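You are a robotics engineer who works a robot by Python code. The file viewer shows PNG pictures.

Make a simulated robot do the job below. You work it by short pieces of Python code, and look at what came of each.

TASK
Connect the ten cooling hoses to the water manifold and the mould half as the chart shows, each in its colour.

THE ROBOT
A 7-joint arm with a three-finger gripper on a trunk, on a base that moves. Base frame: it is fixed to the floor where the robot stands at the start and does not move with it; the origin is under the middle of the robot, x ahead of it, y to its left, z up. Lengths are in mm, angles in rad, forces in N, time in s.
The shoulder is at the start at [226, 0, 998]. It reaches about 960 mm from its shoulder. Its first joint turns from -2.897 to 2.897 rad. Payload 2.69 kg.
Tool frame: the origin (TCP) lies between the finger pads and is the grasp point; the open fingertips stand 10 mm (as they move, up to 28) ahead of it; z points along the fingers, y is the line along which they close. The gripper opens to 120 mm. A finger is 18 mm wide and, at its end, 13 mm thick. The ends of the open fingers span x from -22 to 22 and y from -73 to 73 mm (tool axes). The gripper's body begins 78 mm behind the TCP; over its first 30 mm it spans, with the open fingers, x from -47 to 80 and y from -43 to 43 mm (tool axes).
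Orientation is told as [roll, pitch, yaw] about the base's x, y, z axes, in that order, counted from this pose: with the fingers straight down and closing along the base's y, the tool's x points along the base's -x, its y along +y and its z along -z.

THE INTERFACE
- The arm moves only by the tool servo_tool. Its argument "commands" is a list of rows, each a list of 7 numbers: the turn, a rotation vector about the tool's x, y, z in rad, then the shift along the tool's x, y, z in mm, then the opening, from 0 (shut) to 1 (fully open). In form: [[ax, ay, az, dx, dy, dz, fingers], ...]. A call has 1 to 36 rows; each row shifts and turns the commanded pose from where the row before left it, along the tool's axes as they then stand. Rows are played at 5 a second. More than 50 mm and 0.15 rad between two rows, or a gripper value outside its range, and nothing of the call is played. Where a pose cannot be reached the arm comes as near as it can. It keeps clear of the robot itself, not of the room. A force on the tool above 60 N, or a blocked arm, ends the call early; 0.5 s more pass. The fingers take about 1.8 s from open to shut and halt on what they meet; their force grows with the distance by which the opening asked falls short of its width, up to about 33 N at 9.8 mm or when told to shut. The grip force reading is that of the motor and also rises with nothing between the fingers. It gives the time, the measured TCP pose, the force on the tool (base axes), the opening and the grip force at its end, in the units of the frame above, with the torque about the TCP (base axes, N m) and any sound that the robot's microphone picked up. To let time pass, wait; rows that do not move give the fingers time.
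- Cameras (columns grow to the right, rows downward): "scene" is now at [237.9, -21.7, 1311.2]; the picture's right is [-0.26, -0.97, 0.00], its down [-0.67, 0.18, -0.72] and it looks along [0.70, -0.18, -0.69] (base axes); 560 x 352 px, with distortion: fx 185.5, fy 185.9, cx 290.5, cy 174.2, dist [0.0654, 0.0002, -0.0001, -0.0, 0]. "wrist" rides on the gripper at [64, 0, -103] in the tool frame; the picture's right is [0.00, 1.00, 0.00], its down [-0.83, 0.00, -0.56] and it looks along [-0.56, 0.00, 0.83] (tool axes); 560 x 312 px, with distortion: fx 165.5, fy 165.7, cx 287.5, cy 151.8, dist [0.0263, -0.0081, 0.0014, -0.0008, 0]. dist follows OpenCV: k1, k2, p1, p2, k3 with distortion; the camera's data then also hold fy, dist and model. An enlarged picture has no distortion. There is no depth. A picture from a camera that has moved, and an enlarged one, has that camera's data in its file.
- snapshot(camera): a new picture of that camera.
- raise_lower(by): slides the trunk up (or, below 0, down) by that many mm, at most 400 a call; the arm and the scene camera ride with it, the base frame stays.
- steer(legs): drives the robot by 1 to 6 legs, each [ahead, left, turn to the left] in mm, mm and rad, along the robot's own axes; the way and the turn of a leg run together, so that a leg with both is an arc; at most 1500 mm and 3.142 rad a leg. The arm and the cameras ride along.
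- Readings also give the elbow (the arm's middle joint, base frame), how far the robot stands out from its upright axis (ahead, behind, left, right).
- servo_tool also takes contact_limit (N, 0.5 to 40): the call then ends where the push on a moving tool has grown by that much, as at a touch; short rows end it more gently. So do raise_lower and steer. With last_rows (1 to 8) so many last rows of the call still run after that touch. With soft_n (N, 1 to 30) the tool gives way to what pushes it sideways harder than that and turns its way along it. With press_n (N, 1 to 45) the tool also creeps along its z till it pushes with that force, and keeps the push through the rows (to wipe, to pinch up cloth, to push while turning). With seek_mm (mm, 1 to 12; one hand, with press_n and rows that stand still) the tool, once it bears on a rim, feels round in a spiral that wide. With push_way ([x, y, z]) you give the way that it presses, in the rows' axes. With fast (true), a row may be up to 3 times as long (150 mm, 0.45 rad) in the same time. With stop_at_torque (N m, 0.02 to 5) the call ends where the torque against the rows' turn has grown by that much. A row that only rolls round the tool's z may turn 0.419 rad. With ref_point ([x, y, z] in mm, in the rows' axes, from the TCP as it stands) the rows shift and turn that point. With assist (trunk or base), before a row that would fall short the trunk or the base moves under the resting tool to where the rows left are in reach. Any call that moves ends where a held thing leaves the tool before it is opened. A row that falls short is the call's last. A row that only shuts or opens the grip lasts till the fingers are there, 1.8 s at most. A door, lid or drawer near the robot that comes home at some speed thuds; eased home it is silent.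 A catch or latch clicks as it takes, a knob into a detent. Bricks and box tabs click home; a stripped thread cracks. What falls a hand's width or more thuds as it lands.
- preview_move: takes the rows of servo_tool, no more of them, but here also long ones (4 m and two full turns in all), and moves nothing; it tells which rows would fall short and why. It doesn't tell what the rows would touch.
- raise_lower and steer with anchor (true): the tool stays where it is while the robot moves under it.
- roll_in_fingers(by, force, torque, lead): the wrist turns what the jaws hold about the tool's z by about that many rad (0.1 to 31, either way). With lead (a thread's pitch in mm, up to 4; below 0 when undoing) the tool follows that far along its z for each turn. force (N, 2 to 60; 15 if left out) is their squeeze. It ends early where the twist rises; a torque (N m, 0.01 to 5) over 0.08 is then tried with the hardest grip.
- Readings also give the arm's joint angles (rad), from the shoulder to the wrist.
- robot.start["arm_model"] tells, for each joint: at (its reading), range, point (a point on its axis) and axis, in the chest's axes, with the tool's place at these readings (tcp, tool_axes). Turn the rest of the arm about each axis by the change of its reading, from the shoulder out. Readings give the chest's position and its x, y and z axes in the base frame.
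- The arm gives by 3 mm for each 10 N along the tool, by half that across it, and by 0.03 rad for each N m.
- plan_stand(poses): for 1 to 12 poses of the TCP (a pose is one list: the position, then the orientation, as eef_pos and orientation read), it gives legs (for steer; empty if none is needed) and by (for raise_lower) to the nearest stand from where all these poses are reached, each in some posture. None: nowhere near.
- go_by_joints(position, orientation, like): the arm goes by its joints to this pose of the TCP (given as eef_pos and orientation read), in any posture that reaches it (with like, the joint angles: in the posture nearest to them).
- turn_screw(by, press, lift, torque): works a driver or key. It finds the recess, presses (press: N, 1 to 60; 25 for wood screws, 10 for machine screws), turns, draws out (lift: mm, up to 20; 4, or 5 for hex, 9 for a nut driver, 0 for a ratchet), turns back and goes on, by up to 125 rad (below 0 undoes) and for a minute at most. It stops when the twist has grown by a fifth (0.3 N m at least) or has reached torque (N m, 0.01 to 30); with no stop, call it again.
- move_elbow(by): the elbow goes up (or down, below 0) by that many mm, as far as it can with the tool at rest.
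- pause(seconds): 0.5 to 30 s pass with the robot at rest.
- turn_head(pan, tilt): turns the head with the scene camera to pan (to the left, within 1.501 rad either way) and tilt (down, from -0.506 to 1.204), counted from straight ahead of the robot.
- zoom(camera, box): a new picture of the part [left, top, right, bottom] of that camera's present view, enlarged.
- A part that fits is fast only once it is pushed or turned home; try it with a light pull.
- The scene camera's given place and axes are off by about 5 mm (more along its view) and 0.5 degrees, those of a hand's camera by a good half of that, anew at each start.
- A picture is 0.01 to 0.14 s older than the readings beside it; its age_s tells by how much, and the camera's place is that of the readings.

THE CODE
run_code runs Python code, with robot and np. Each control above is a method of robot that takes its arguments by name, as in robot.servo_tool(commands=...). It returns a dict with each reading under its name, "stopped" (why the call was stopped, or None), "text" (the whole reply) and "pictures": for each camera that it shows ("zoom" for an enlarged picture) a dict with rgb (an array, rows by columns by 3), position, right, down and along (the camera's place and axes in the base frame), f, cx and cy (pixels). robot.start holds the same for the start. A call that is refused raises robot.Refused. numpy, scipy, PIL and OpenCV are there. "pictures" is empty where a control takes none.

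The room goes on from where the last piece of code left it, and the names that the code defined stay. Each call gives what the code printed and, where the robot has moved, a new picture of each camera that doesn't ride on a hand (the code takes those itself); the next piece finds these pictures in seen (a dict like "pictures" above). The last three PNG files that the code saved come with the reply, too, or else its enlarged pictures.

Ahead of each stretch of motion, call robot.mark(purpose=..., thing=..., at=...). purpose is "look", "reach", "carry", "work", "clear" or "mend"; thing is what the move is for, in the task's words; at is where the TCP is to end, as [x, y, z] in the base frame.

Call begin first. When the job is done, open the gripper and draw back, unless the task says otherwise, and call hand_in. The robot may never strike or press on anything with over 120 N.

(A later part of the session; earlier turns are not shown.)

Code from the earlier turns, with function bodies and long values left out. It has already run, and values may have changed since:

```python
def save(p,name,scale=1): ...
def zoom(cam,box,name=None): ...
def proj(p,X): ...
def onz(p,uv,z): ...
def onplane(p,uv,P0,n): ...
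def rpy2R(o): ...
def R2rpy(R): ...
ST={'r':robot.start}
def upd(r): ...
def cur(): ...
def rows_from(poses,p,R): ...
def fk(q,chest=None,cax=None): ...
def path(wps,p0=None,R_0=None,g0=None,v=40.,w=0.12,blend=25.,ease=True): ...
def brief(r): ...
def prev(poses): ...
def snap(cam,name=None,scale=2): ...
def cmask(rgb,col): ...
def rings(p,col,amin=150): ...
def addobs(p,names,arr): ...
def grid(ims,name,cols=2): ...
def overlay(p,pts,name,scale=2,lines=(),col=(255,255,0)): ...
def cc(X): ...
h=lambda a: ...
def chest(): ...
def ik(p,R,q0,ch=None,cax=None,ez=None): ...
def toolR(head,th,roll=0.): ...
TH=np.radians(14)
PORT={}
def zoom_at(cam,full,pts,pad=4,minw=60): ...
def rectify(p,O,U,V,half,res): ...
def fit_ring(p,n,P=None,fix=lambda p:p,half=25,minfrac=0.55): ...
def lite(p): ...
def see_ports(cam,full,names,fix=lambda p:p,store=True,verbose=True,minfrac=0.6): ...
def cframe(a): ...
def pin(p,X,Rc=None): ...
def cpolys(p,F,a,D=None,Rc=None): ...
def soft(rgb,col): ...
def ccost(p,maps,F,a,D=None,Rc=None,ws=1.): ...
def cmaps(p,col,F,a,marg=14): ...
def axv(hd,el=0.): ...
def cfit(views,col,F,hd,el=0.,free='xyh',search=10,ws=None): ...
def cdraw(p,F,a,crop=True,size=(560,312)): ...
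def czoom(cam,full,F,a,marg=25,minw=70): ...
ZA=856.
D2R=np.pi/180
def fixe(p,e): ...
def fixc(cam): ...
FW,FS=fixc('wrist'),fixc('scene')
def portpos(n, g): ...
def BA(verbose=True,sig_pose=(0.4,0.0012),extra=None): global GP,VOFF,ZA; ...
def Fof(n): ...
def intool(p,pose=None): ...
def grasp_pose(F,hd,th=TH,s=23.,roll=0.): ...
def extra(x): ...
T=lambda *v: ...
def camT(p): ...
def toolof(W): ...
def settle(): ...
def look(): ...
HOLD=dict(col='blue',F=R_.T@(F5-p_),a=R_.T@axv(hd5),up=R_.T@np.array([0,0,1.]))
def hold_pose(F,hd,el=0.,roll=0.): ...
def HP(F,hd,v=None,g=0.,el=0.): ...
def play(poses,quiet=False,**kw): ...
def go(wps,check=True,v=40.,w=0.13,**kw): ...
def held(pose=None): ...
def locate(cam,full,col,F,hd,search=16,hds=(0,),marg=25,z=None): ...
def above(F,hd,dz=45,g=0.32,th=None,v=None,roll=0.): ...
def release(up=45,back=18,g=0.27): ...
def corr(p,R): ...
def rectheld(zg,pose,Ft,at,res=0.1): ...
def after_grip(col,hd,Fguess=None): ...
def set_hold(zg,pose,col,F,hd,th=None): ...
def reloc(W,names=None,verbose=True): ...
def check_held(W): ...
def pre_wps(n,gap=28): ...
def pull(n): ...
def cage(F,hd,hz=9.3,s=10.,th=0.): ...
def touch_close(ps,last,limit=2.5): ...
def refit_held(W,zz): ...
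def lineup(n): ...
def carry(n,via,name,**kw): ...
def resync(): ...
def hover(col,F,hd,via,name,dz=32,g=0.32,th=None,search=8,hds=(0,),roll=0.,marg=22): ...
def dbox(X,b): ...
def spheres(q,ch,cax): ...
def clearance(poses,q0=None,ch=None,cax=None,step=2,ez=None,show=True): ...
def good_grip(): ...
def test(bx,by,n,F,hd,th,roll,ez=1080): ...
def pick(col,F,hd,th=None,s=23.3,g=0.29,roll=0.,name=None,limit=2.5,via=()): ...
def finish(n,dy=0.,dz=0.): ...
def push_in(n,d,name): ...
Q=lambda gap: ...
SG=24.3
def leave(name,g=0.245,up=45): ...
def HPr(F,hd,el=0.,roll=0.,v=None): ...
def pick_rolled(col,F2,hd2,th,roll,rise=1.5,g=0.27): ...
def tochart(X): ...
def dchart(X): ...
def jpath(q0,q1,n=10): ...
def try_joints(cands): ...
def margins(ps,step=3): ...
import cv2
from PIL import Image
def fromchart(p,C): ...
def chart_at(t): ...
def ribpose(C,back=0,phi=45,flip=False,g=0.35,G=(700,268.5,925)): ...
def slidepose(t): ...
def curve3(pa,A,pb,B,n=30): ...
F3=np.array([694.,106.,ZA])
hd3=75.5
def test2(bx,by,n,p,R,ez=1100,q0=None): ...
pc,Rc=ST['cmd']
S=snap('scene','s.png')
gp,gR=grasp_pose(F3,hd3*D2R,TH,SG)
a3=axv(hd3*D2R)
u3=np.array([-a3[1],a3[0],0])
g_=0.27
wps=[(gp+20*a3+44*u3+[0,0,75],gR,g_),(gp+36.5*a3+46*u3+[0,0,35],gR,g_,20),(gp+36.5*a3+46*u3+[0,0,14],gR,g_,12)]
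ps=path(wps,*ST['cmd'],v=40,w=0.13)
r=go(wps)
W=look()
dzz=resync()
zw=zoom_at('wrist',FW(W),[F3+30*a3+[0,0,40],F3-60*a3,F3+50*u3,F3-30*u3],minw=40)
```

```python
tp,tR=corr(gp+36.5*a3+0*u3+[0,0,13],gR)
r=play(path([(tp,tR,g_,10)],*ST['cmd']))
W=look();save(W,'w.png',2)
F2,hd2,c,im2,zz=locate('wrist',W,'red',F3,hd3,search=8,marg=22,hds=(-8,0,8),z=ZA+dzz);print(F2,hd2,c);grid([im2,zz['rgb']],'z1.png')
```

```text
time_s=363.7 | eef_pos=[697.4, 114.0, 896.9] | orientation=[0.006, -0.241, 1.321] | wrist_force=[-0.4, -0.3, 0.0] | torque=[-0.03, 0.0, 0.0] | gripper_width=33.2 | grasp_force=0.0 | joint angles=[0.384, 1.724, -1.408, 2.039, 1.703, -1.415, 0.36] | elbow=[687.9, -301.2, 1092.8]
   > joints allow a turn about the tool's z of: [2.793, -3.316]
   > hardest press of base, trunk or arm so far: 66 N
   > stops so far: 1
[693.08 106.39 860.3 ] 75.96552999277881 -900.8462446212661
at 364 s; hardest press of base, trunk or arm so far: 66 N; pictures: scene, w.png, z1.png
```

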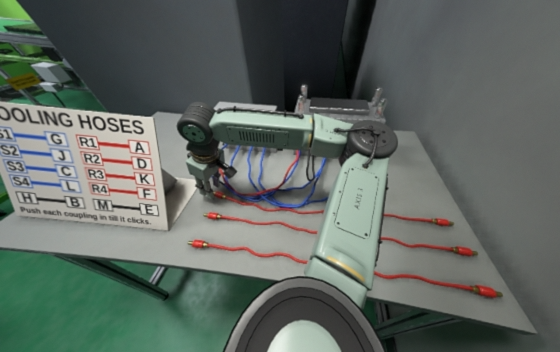

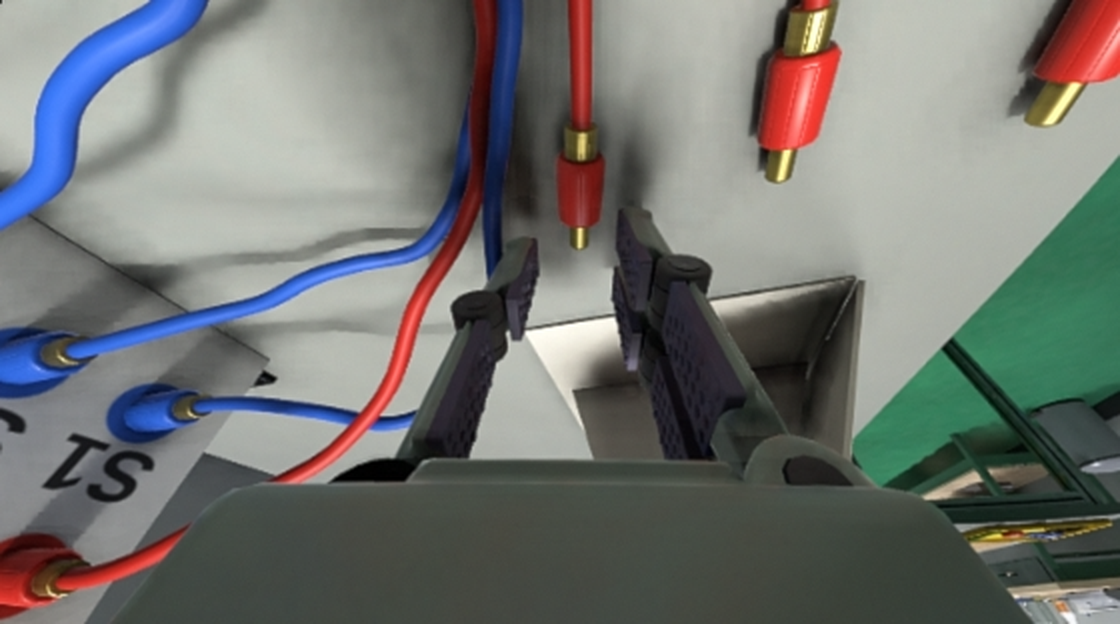

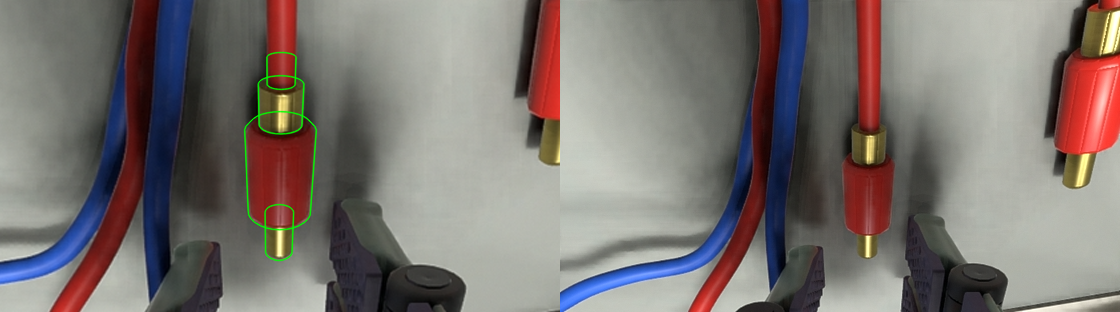

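```python
gp,gR=grasp_pose(F2,hd2*D2R,TH,SG);gpc,gRc=corr(gp,gR);a3=axv(hd2*D2R)
F5,hd5,im=pick('red',F2,hd2,s=SG,g=0.27,via=[(gpc+24*a3+[0,0,4],gRc,0.27,10)]);grid([im],'z1.png');print(good_grip())
W=look();save(W,'w.png',2)
```

```text
time_s=367.9 | eef_pos=[686.5, 78.5, 882.9] | orientation=[-0.002, -0.246, 1.323] | wrist_force=[-0.4, 0.5, 1.0] | torque=[-0.01, 0.01, -0.03] | gripper_width=19.5 | grasp_force=32.9 | joint angles=[0.489, 1.702, -1.414, 2.152, 1.679, -1.4, 0.363] | elbow=[676.5, -341.0, 1083.0]
   > mean force: [-0.35, 0.11, 0.32]
   > joints allow a turn about the tool's z of: [2.793, -3.316]
   > a touch in row 11; it went on from row 15
   > hardest press of base, trunk or arm so far: 66 N
   > stops so far: 1
held F [693.53 107.53 859.69] hd 76.5 cost -777 | tool F [-23.97   0.47  29.46] a [-969.73   12.35  243.85] s 24.7 zg 23.4 | free fit [-24.6    0.43  30.58] TCP z 882.4 cmd z 882.7
True
at 368 s; hardest press of base, trunk or arm so far: 66 N; pictures: scene, z1.png, w.png
```

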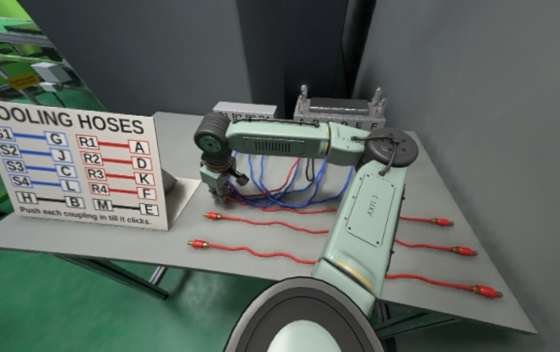

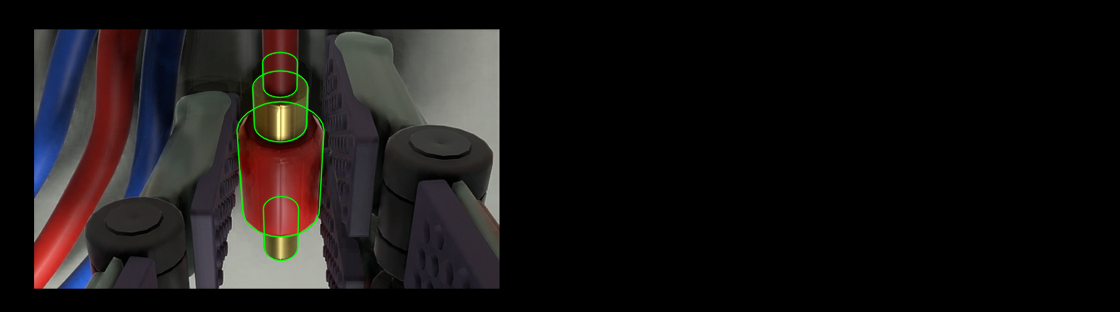

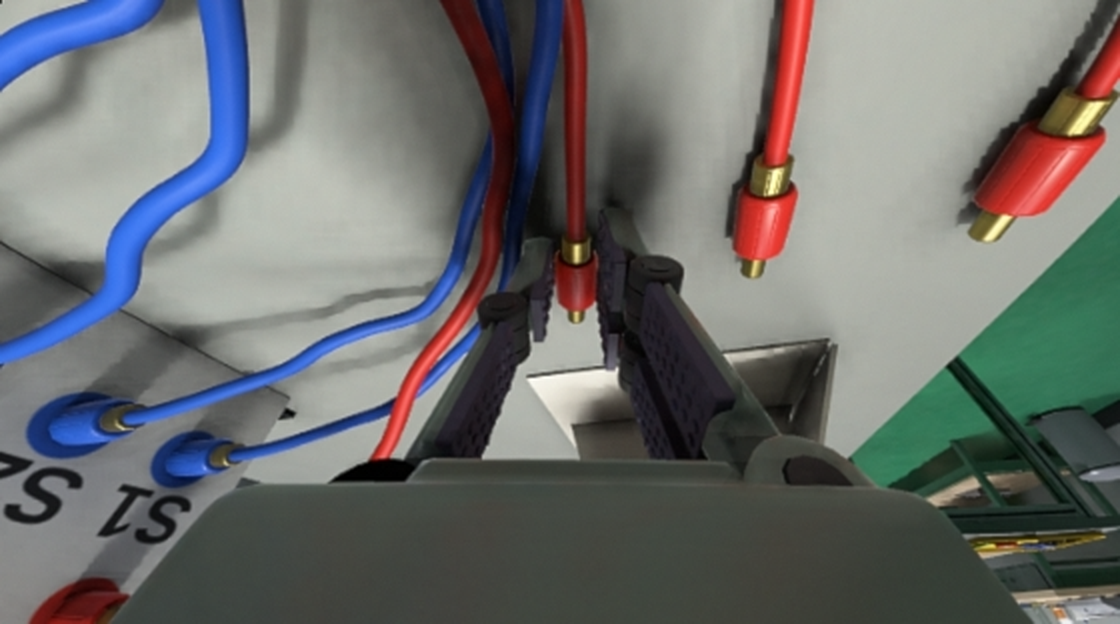

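```python
via=[HP(F5+[-6,0,32],hd5,20),HP([700,90,960],60),HP([770,60,995],25),HP([835,43,982],5)]
ps=path(via+pre_wps('R3'),*ST['cmd'],v=40,w=0.13);clearance(ps,step=1)
d=carry('R3',via,'second red hose')
S=snap('scene','s.png');save(S,'s.png',2)
```

```text
ik err 0.0 max|q| [0.53 2.03 1.5  2.15 1.87 1.57 1.28] {'manifold': (67, 'body')}
time_s=371.4 | eef_pos=[878.5, 41.1, 999.9] | orientation=[-0.001, -0.244, -0.003] | wrist_force=[0.4, -0.5, -0.1] | torque=[0.01, 0.05, -0.02] | gripper_width=19.5 | grasp_force=32.7 | joint angles=[0.339, 1.899, -1.396, 1.527, 1.662, -1.672, 1.216] | elbow=[675.9, -280.1, 1152.3]
   > joints allow a turn about the tool's z of: [1.745, -4.189]
   > hardest press of base, trunk or arm so far: 66 N
   > stops so far: 1
reloc ['S1', 'S4', 'R1', 'R3', 'G', 'A'] shift [-0.87  1.04 -0.16] rot [-0.09  0.82  1.99] cost 2.9
R3 tip to port [12.73 -1.43  0.66] axis [999.93  11.45  -0.91] pose-cmd [-0.7   0.92 -0.61]
in-hand change: along 0.0 side 0.3 yaw 0.5 deg, tip side 0.6 -583
at 371 s; hardest press of base, trunk or arm so far: 66 N; pictures: scene, w.png, z1.png, s.png
```

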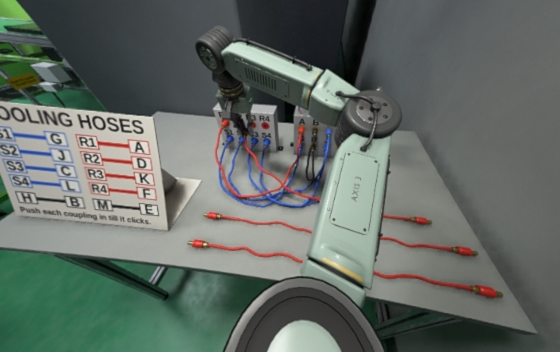

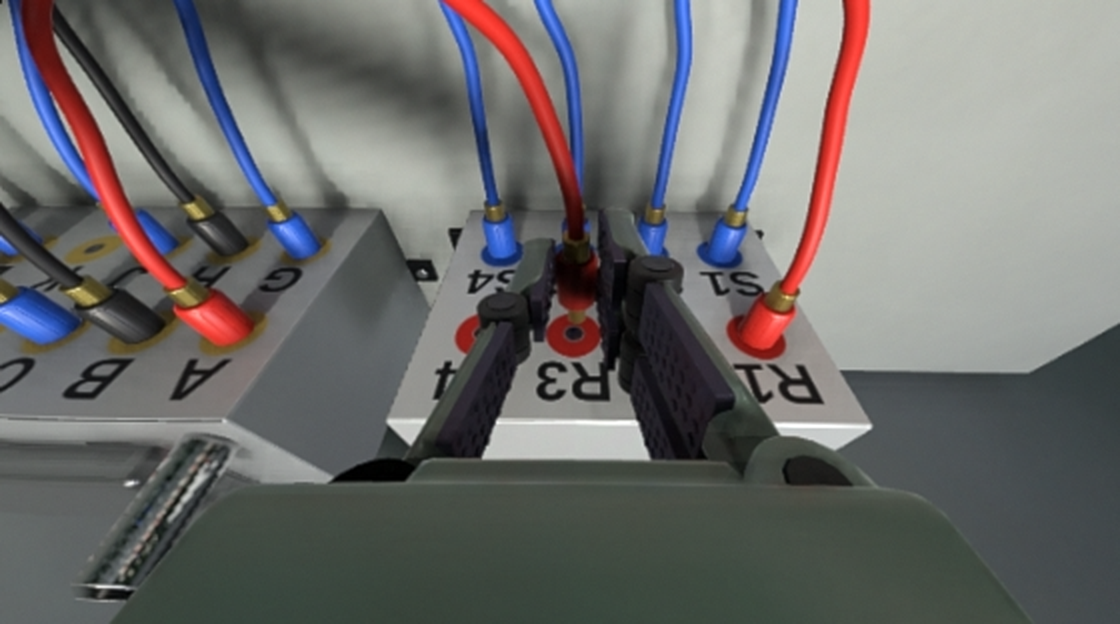

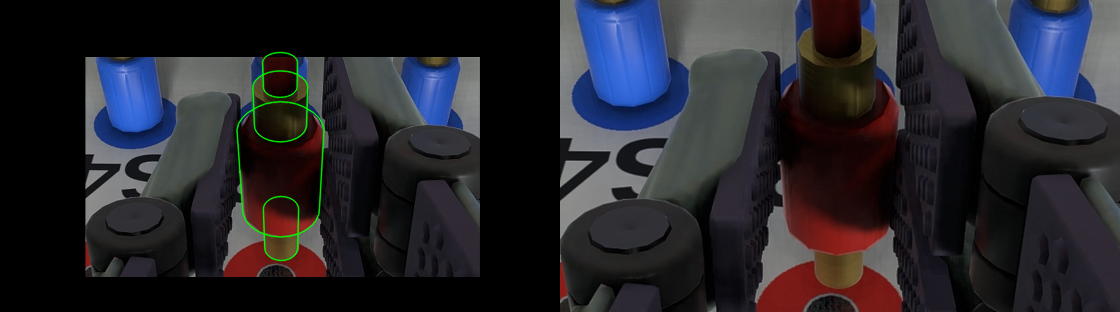

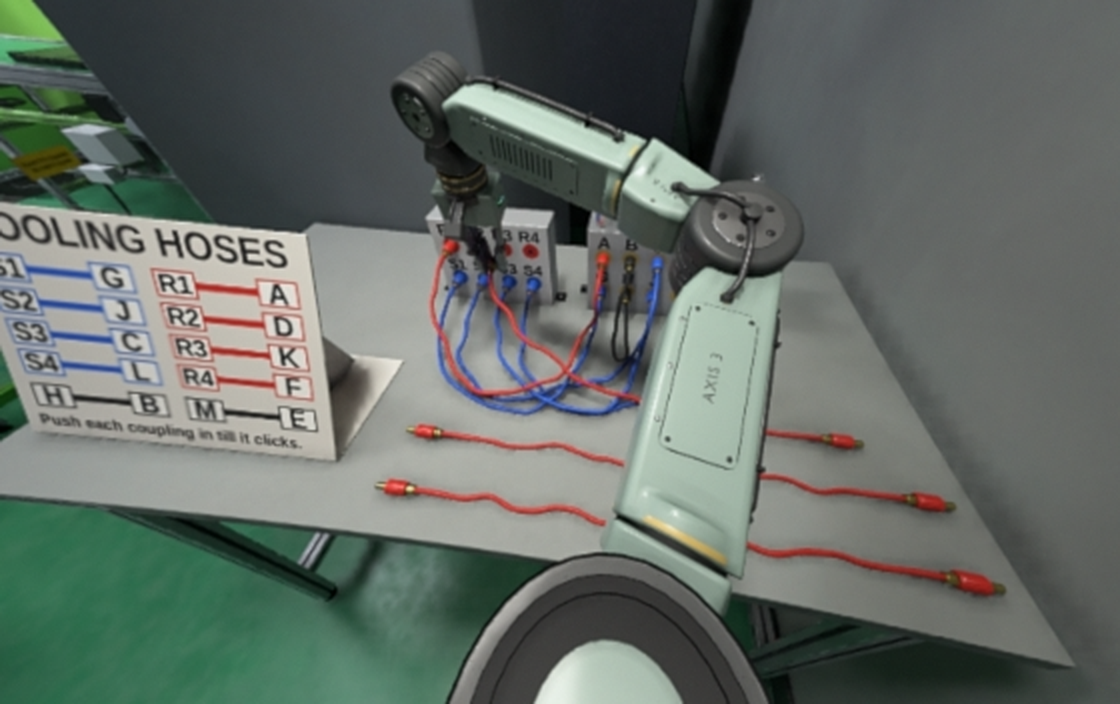

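```python
def nipcheck(n,fn='z1.png'):
    W=look();P=PORT[n];p_,R_=toolof(W);Fr=p_+R_@HOLD['F'];ar=R_@HOLD['a']
    z=zoom_at('wrist',FW(W),[P+[0,15,15],P+[0,-15,-15],P+[-35,10,0],P+[-35,-10,0]],minw=40);zf=FW(z)
    im=np.array(z['rgb']).copy();side=np.cross([0,0,1],ar)
    uvs=proj(zf,[Fr+13.5*ar+s_*side for s_ in np.arange(-7,7.01,0.1)]).reshape(-1,2)
    from scipy.ndimage import map_coordinates as mc
    col=np.stack([mc(im[...,k].astype(float),[uvs[:,1],uvs[:,0]],order=1) for k in range(3)],1)
    gr=np.linalg.norm(col[2:]-col[:-2],axis=1);ss=np.arange(-7,7.01,0.1)[1:-1]
    l=ss[(ss<-3)&(ss>-6)][gr[(ss<-3)&(ss>-6)].argmax()];r_=ss[(ss>3)&(ss<6)][gr[(ss>3)&(ss<6)].argmax()]
    print('nipple edges',round(l,1),round(r_,1),'offset',round((l+r_)/2,2))
    for t in (0,13.5,16):
        for s_ in(-1,1):
            uv=proj(zf,[Fr+t*ar+s_*4.5*side]).reshape(2);cv2.circle(im,(int(round(uv[0])),int(round(uv[1]))),1,(0,255,0),-1)
    Image.fromarray(im).resize((1120,624),Image.LANCZOS).save(fn);return (l+r_)/2
off_=nipcheck('R3')
```

```text
nipple edges -4.4 4.7 offset 0.15
at 371 s; hardest press of base, trunk or arm so far: 66 N; pictures: z1.png
```

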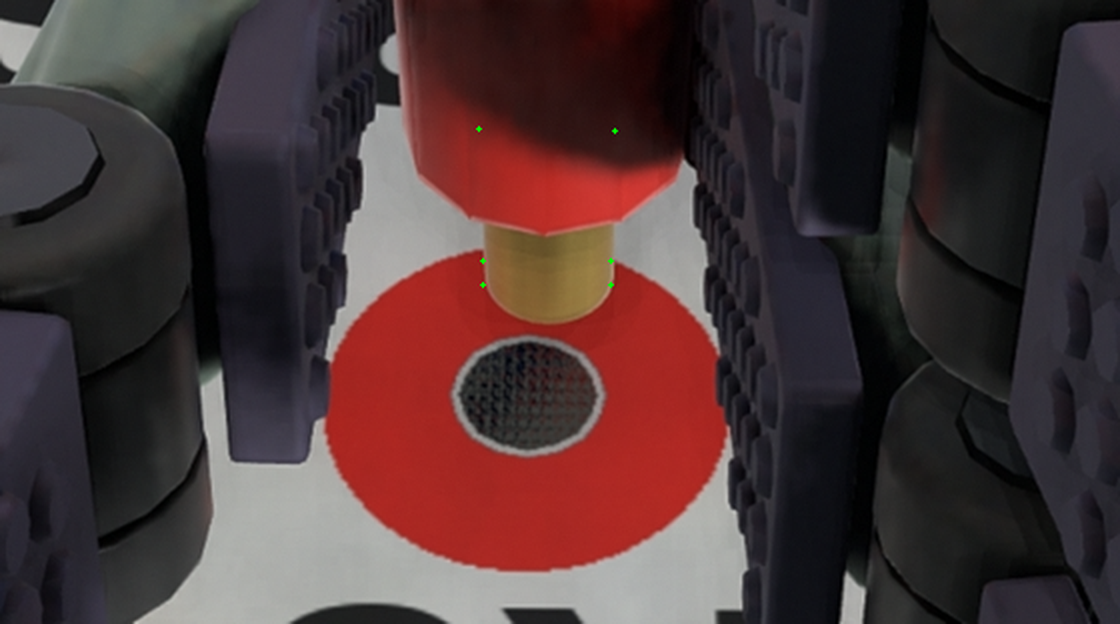

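```python
ok=push_in('R3',d+[0,-off_,0],'second red hose');print(ok)
W=look();save(W,'w.png',2)
S=snap('scene','s.png');Fg=onz(FS(S),h((851,443)),ZA);print(Fg)
Ft,hdt,c,im,zz=locate('scene',S,'red',Fg,-90,search=25,hds=(-15,0,15));print(Ft,hdt,c);grid([im,zz['rgb']],'z1.png')
```

```text
time_s=373.4 | eef_pos=[895.3, 40.5, 998.6] | orientation=[-0.001, -0.242, -0.003] | wrist_force=[0.2, -0.1, -0.6] | torque=[0.02, 0.07, 0.0] | gripper_width=19.5 | grasp_force=32.6 | joint angles=[0.319, 1.888, -1.403, 1.466, 1.646, -1.674, 1.173] | elbow=[680.2, -275.6, 1149.7]
   > joints allow a turn about the tool's z of: [1.745, -4.189]
   > hardest press of base, trunk or arm so far: 66 N
   > stops so far: 1
   > stopped in row 6: the force on the tool changed by as much as was asked; the commanded pose now lies on the row's line, as far along as the tool got
STOPPED stopped in row 6: the force on the tool changed by as much as was asked; the commanded pose now lies on the row's line, as far along as the tool got
reloc ['S1', 'S2', 'S3', 'S4', 'R1', 'R3', 'R4', 'G', 'A'] shift [ 0.44  0.71 -0.14] rot [-0.04 -0.04  1.74] cost 3.4
met something, gap [12.14  0.2   1.27]
time_s=375.1 | eef_pos=[908.6, 40.8, 997.6] | orientation=[-0.005, -0.232, 0.001] | wrist_force=[-12.0, -2.1, -2.0] | torque=[-0.05, 0.25, -0.04] | gripper_width=19.5 | grasp_force=32.8 | joint angles=[0.291, 1.878, -1.41, 1.391, 1.639, -1.682, 1.122] | elbow=[682.3, -263.8, 1146.0]
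   > joints allow a turn about the tool's z of: [1.92, -4.014]
   > heard: snap
   > hardest press of base, trunk or arm so far: 66 N
   > stops so far: 1
pull force [10.05, 2.77, -1.58] gap [ 0.86 -0.18  1.23] []
True
[ 687.37 -527.17  860.06]
[ 686.89 -518.63  860.06] -92.08868491519668 -922.5048892645921
at 376 s; hardest press of base, trunk or arm so far: 66 N; pictures: scene, w.png, s.png, z1.png
```

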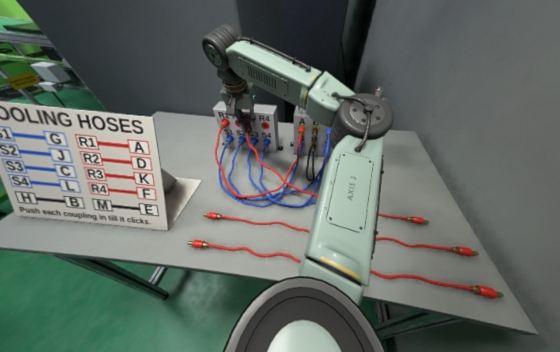

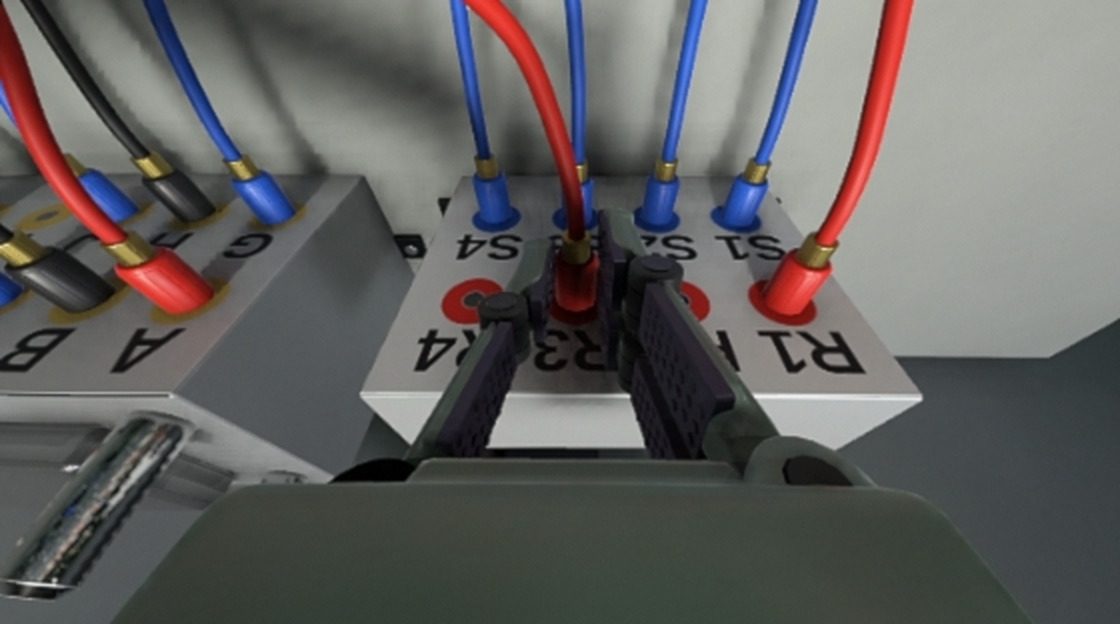

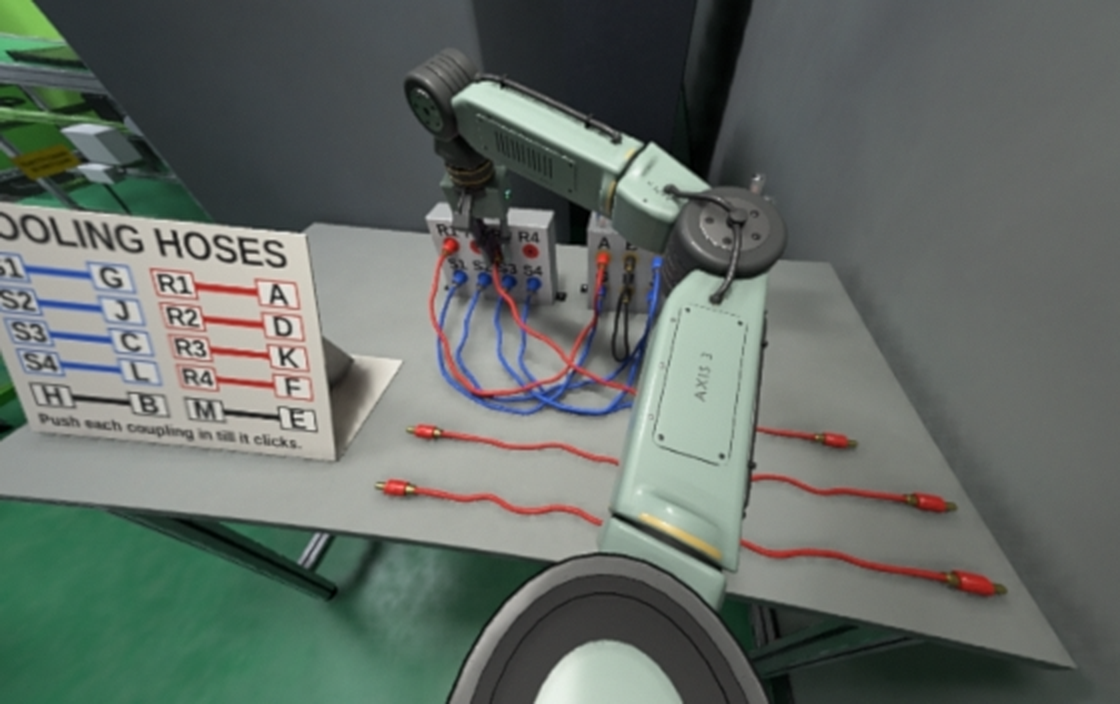

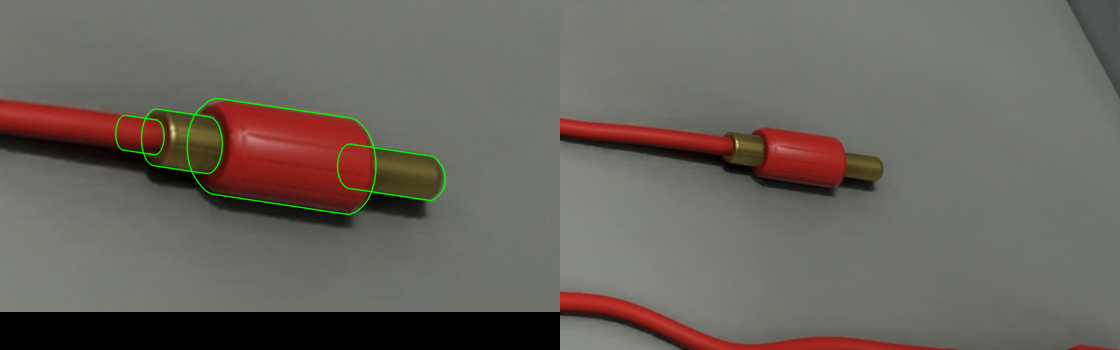

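```python
pc,Rc=ST['cmd'];wp0=[(pc+[-7,0,20],Rc,0.245,20),(pc+[-18,0,45],Rc,0.245)]
via=[(np.array([820,-60,1055.]),toolR(-18*D2R,TH),0.3),(np.array([720,-340,1010.]),toolR(-70*D2R,TH),0.32)]
ps=path(wp0+via+[above(Ft,hdt,0)],*ST['cmd'],v=40,w=0.13);clearance(ps,step=1);margins(ps)
wp=leave('second red hose at port R3')
F2,hd2,c=hover('red',Ft,hdt,wp+via,'free coupling of the red hose from R3')
```

```text
ik err 0.0 max|q| [1.65 1.97 1.41 2.14 1.85 1.88 2.04] {'manifold': (60, 'body'), 'wall': (59, 'elbow')}
[ 902.   38. 1002.] [ 0.31  1.88 -1.4   1.44  1.63 -1.68  1.16] elbow [ 682. -272. 1148.] wrist [ 845.   40. 1231.] 0.0
[ 879.   26. 1040.] [ 0.35  1.94 -1.34  1.48  1.69 -1.74  1.22] elbow [ 671. -284. 1168.] wrist [ 822.   30. 1269.] 0.0
[ 817.  -71. 1052.] [ 0.65  1.97 -1.22  1.78  1.79 -1.81  1.55] elbow [ 628. -372. 1182.] wrist [ 764.  -51. 1280.] 0.0
[ 776. -183. 1035.] [ 0.96  1.94 -1.16  1.98  1.84 -1.84  1.81] elbow [ 564. -453. 1175.] wrist [ 733. -146. 1264.] 0.0
[ 736. -296. 1017.] [ 1.26  1.89 -1.13  2.09  1.84 -1.87  1.98] elbow [ 481. -513. 1158.] wrist [ 709. -246. 1245.] 0.0
[ 708. -396.  963.] [ 1.49  1.79 -1.23  2.14  1.72 -1.84  2.03] elbow [ 408. -547. 1123.] wrist [ 697. -340. 1191.] 0.0
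[ 690. -481.  891.] [ 1.64  1.7  -1.4   2.1   1.55 -1.76  2.04] elbow [ 358. -560. 1084.] wrist [ 691. -424. 1119.] 0.0
[ 688. -490.  883.] [ 1.65  1.69 -1.42  2.09  1.53 -1.76  2.04] elbow [ 353. -561. 1079.] wrist [ 690. -433. 1111.] 0.0
time_s=381.3 | eef_pos=[689.3, -488.5, 914.6] | orientation=[-0.004, -0.247, -1.602] | wrist_force=[-0.5, 0.2, -1.2] | torque=[-0.01, 0.01, -0.02] | gripper_width=38.1 | grasp_force=0.1 | joint angles=[1.653, 1.791, -1.389, 2.059, 1.63, -1.735, 2.014] | elbow=[352.3, -550.4, 1117.9]
   > joints allow a turn about the tool's z of: [0.873, -4.887]
   > hardest press of base, trunk or arm so far: 66 N
   > stops so far: 1
pose-cmd [ 1.74 -0.1  -0.17] eef-cmd [ 1.36  1.44 -0.35]
seen [ 687.06 -518.69  860.15] -92.3 -838
at 381 s; hardest press of base, trunk or arm so far: 66 N; pictures: scene, w.png, z1.png
```

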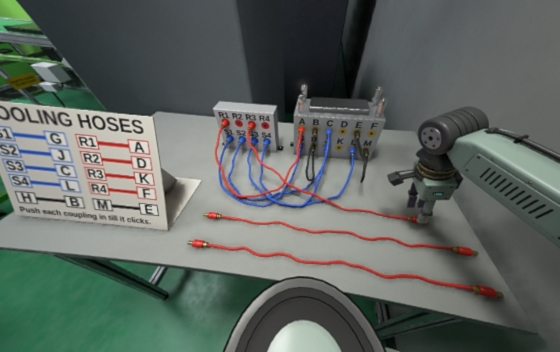

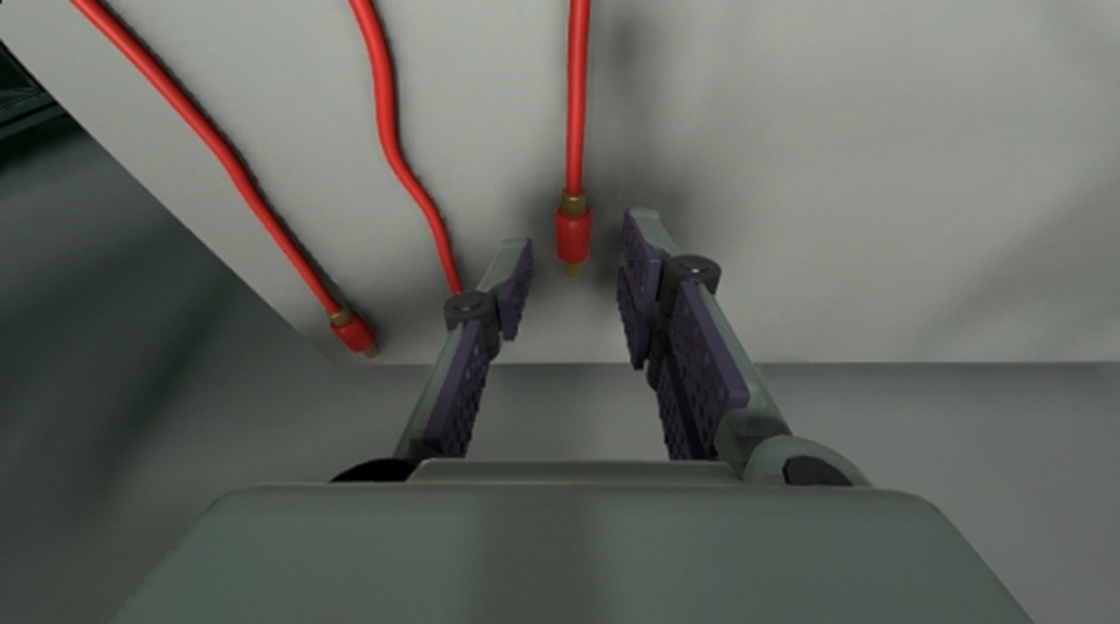

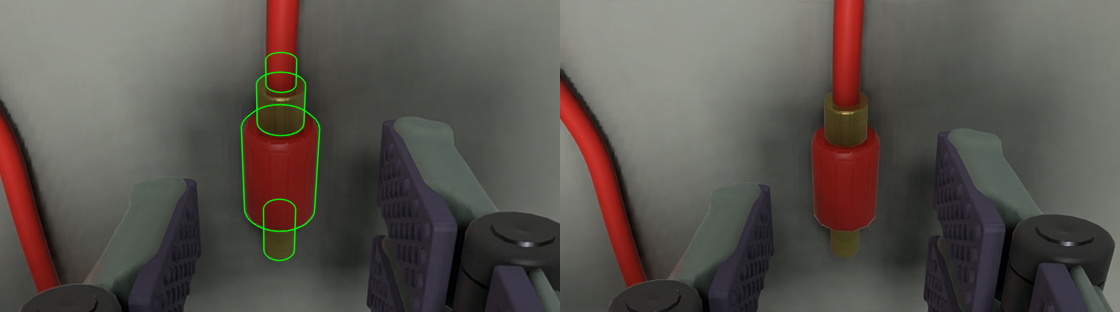

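```python
F5,hd5,im=pick('red',F2,hd2,s=SG);print(good_grip())
S=snap('scene','s.png');zk=zoom_at('scene',FS(S),[[937,-150,1030],[937,-420,1030],[680,-150,850],[680,-420,850]],minw=40)
zkf=FS(zk);im_=np.array(zk['rgb']).copy()
for X in [[x,-289.5,z] for x,z in((937,906),(880,906),(820,906),(760,906))]+[[x,-289.5,851] for x in(937,880,820,760,700)]:
    uv=proj(zkf,[X]).reshape(2);cv2.circle(im_,(int(uv[0]),int(uv[1])),2,(0,255,0) if X[2]>900 else (255,255,0),-1)
Image.fromarray(im_).resize((1120,700),Image.LANCZOS).save('z2.png');grid([im],'z1.png')
```

```text
time_s=385.0 | eef_pos=[689.0, -487.7, 883.0] | orientation=[0.006, -0.243, -1.612] | wrist_force=[-0.3, -0.6, -0.2] | torque=[0.0, 0.01, 0.01] | gripper_width=19.1 | grasp_force=32.6 | joint angles=[1.66, 1.752, -1.45, 2.094, 1.571, -1.691, 2.047] | elbow=[347.3, -555.6, 1097.6]
   > mean force: [0.22, -0.17, -0.05]
   > joints allow a turn about the tool's z of: [0.873, -4.887]
   > a touch in row 9; it went on from row 13
   > hardest press of base, trunk or arm so far: 66 N
   > stops so far: 1
held F [ 687.61 -519.02  858.33] hd -92.4 cost -741 | tool F [-24.02   0.46  29.31] a [-970.66    1.91  240.47] s 24.7 zg 23.4 | free fit [-25.48   0.49  31.96] TCP z 881.0 cmd z 882.0
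True
at 385 s; hardest press of base, trunk or arm so far: 66 N; pictures: scene, s.png, z2.png, z1.png
```

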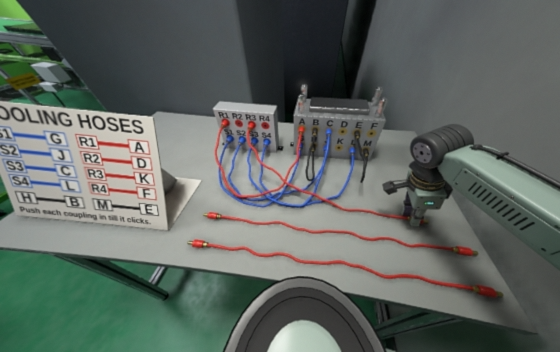

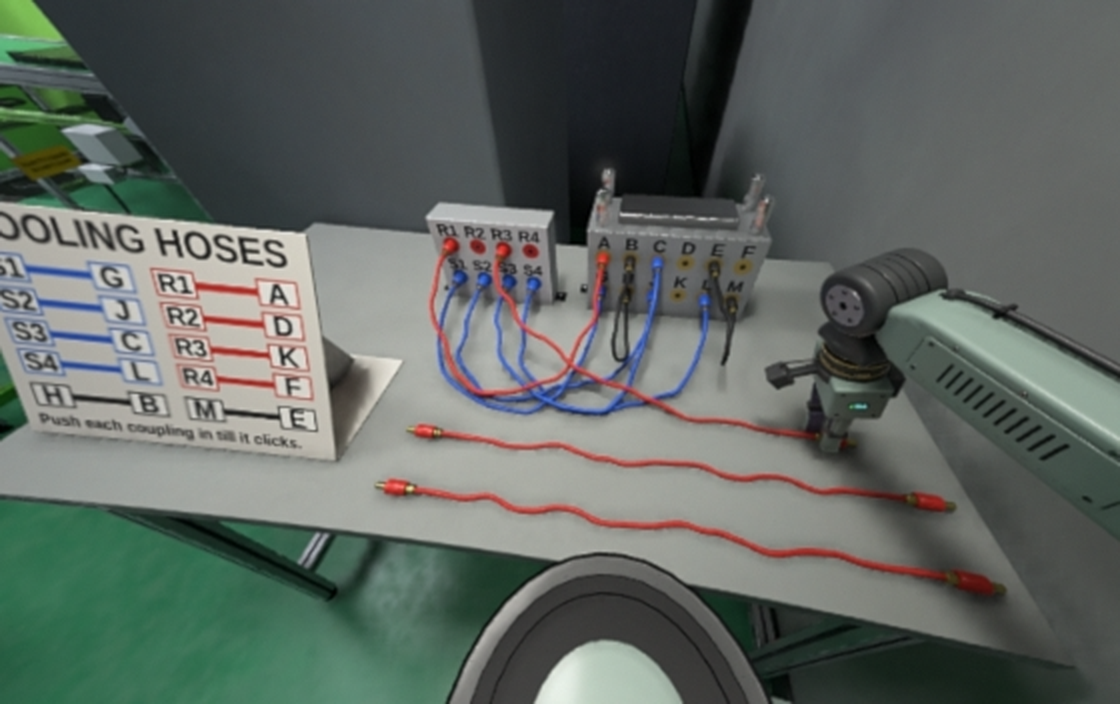

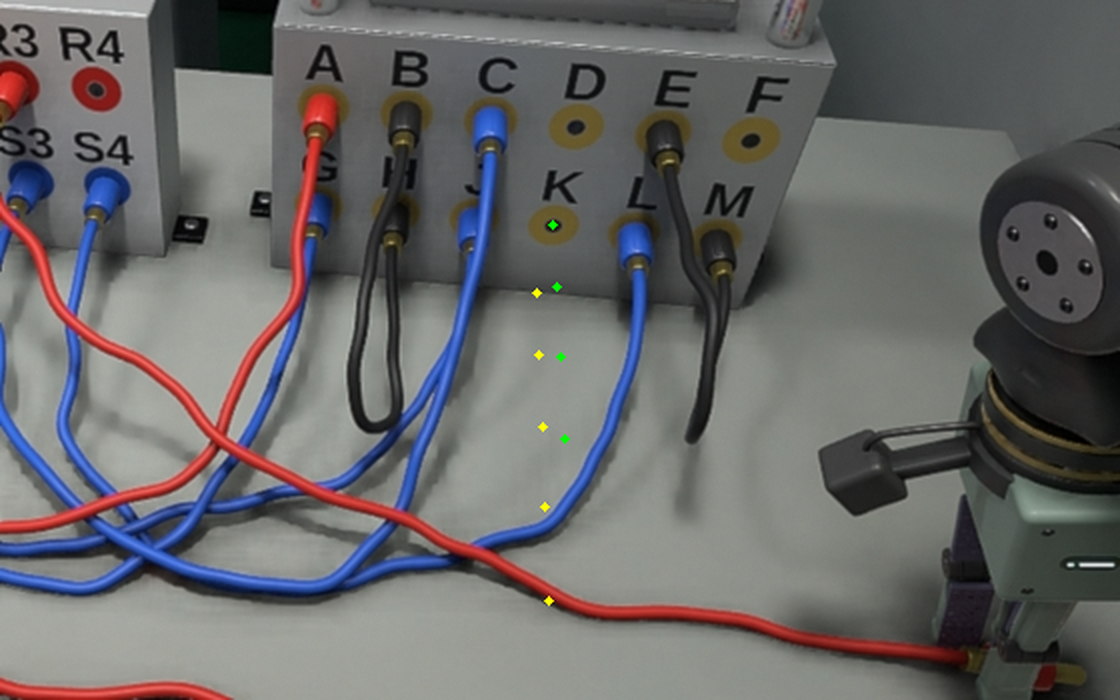

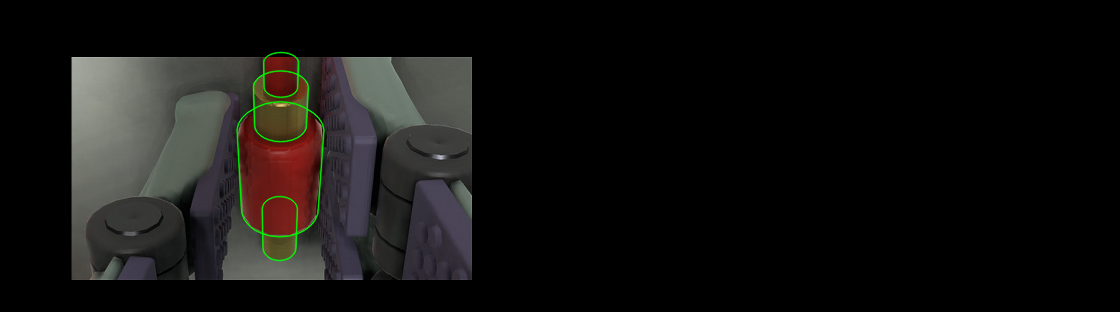

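```python
via=[HP(F5+[0,0,30],hd5,20),HP([700,-470,935],-78),HP([712,-375,945],-48),HP([765,-300,935],-12),HP([835,-289.5,915],0)]
ps=path(via+pre_wps('K'),*ST['cmd'],v=40,w=0.13);clearance(ps,step=1)
d=carry('K',via,'red hose from R3')
off_=nipcheck('K','z2.png')
```

```text
ik err 0.0 max|q| [1.66 1.82 1.44 2.28 1.77 1.75 2.05] {'mould': (33, 'body'), 'wall': (63, 'elbow'), 'plate': (56, 'body')}
time_s=389.1 | eef_pos=[876.7, -288.9, 931.1] | orientation=[0.002, -0.245, -0.003] | wrist_force=[-2.3, 2.3, 0.5] | torque=[-0.13, -0.09, -0.07] | gripper_width=19.1 | grasp_force=33.3 | joint angles=[1.1, 1.696, -1.332, 1.812, 1.585, -1.588, 0.733] | elbow=[538.4, -502.2, 1083.4]
   > joints allow a turn about the tool's z of: [2.269, -3.665]
   > hardest press of base, trunk or arm so far: 66 N
   > stops so far: 1
reloc ['G', 'H', 'K', 'M', 'A', 'F'] shift [-0.03  0.66  1.31] rot [-0.06 -0.64 -0.27] cost 1.3
K tip to port [13.37  0.4  -0.92] axis [999.99  -1.66   4.8 ] pose-cmd [-1.48 -0.22  0.7 ]
in-hand change: along -0.0 side 0.3 yaw 0.5 deg, tip side 0.5 -666
nipple edges -4.9 4.1 offset -0.4
at 389 s; hardest press of base, trunk or arm so far: 66 N; pictures: scene, w.png, z1.png, z2.png
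```

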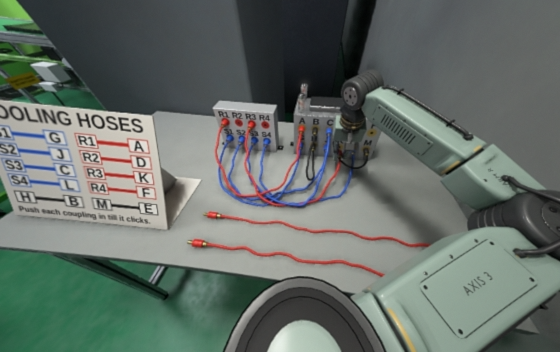

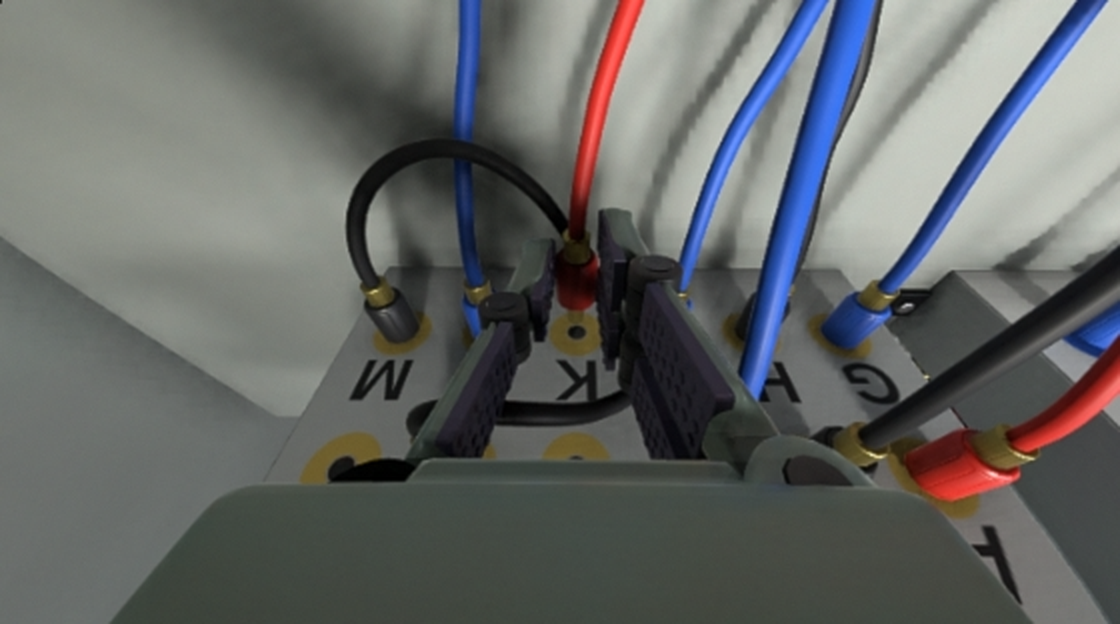

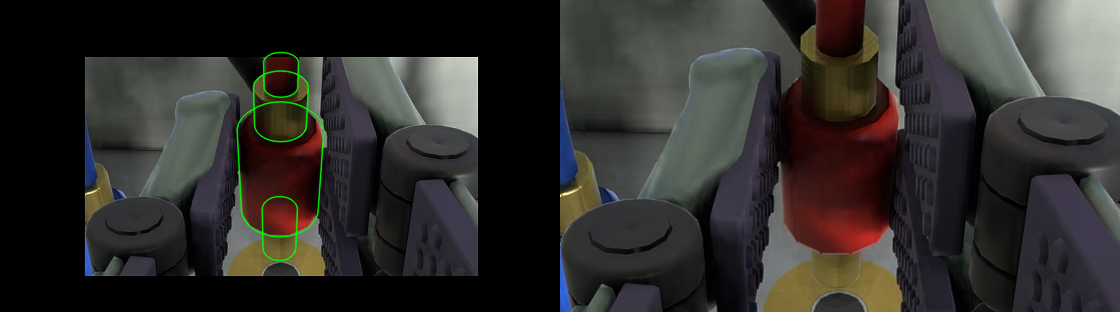

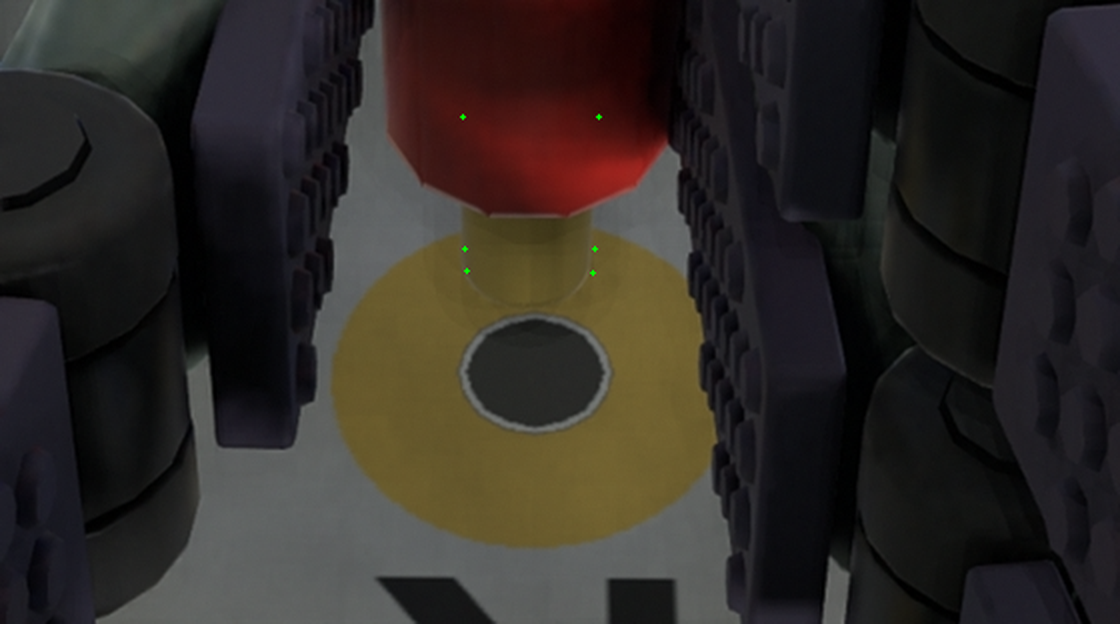

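```python
S=snap('scene','s.png');zs=zoom_at('scene',FS(S),[[937,-200,1030],[937,-420,1030],[760,-200,850],[760,-420,850]],minw=40);save(zs,'z1.png',2)
W=look();zw=zoom('wrist',[150,40,400,250]);save(zw,'z2.png',2)
for z_ in(900,920,940,960):print(z_,onz(zkf,h((693,440)),z_))
```

```text
900 [ 775.18 -355.82  900.  ]
920 [ 756.14 -348.38  920.  ]
940 [ 737.1  -340.94  940.  ]
960 [ 718.07 -333.49  960.  ]
at 389 s; hardest press of base, trunk or arm so far: 66 N; pictures: s.png, z1.png, z2.png
```

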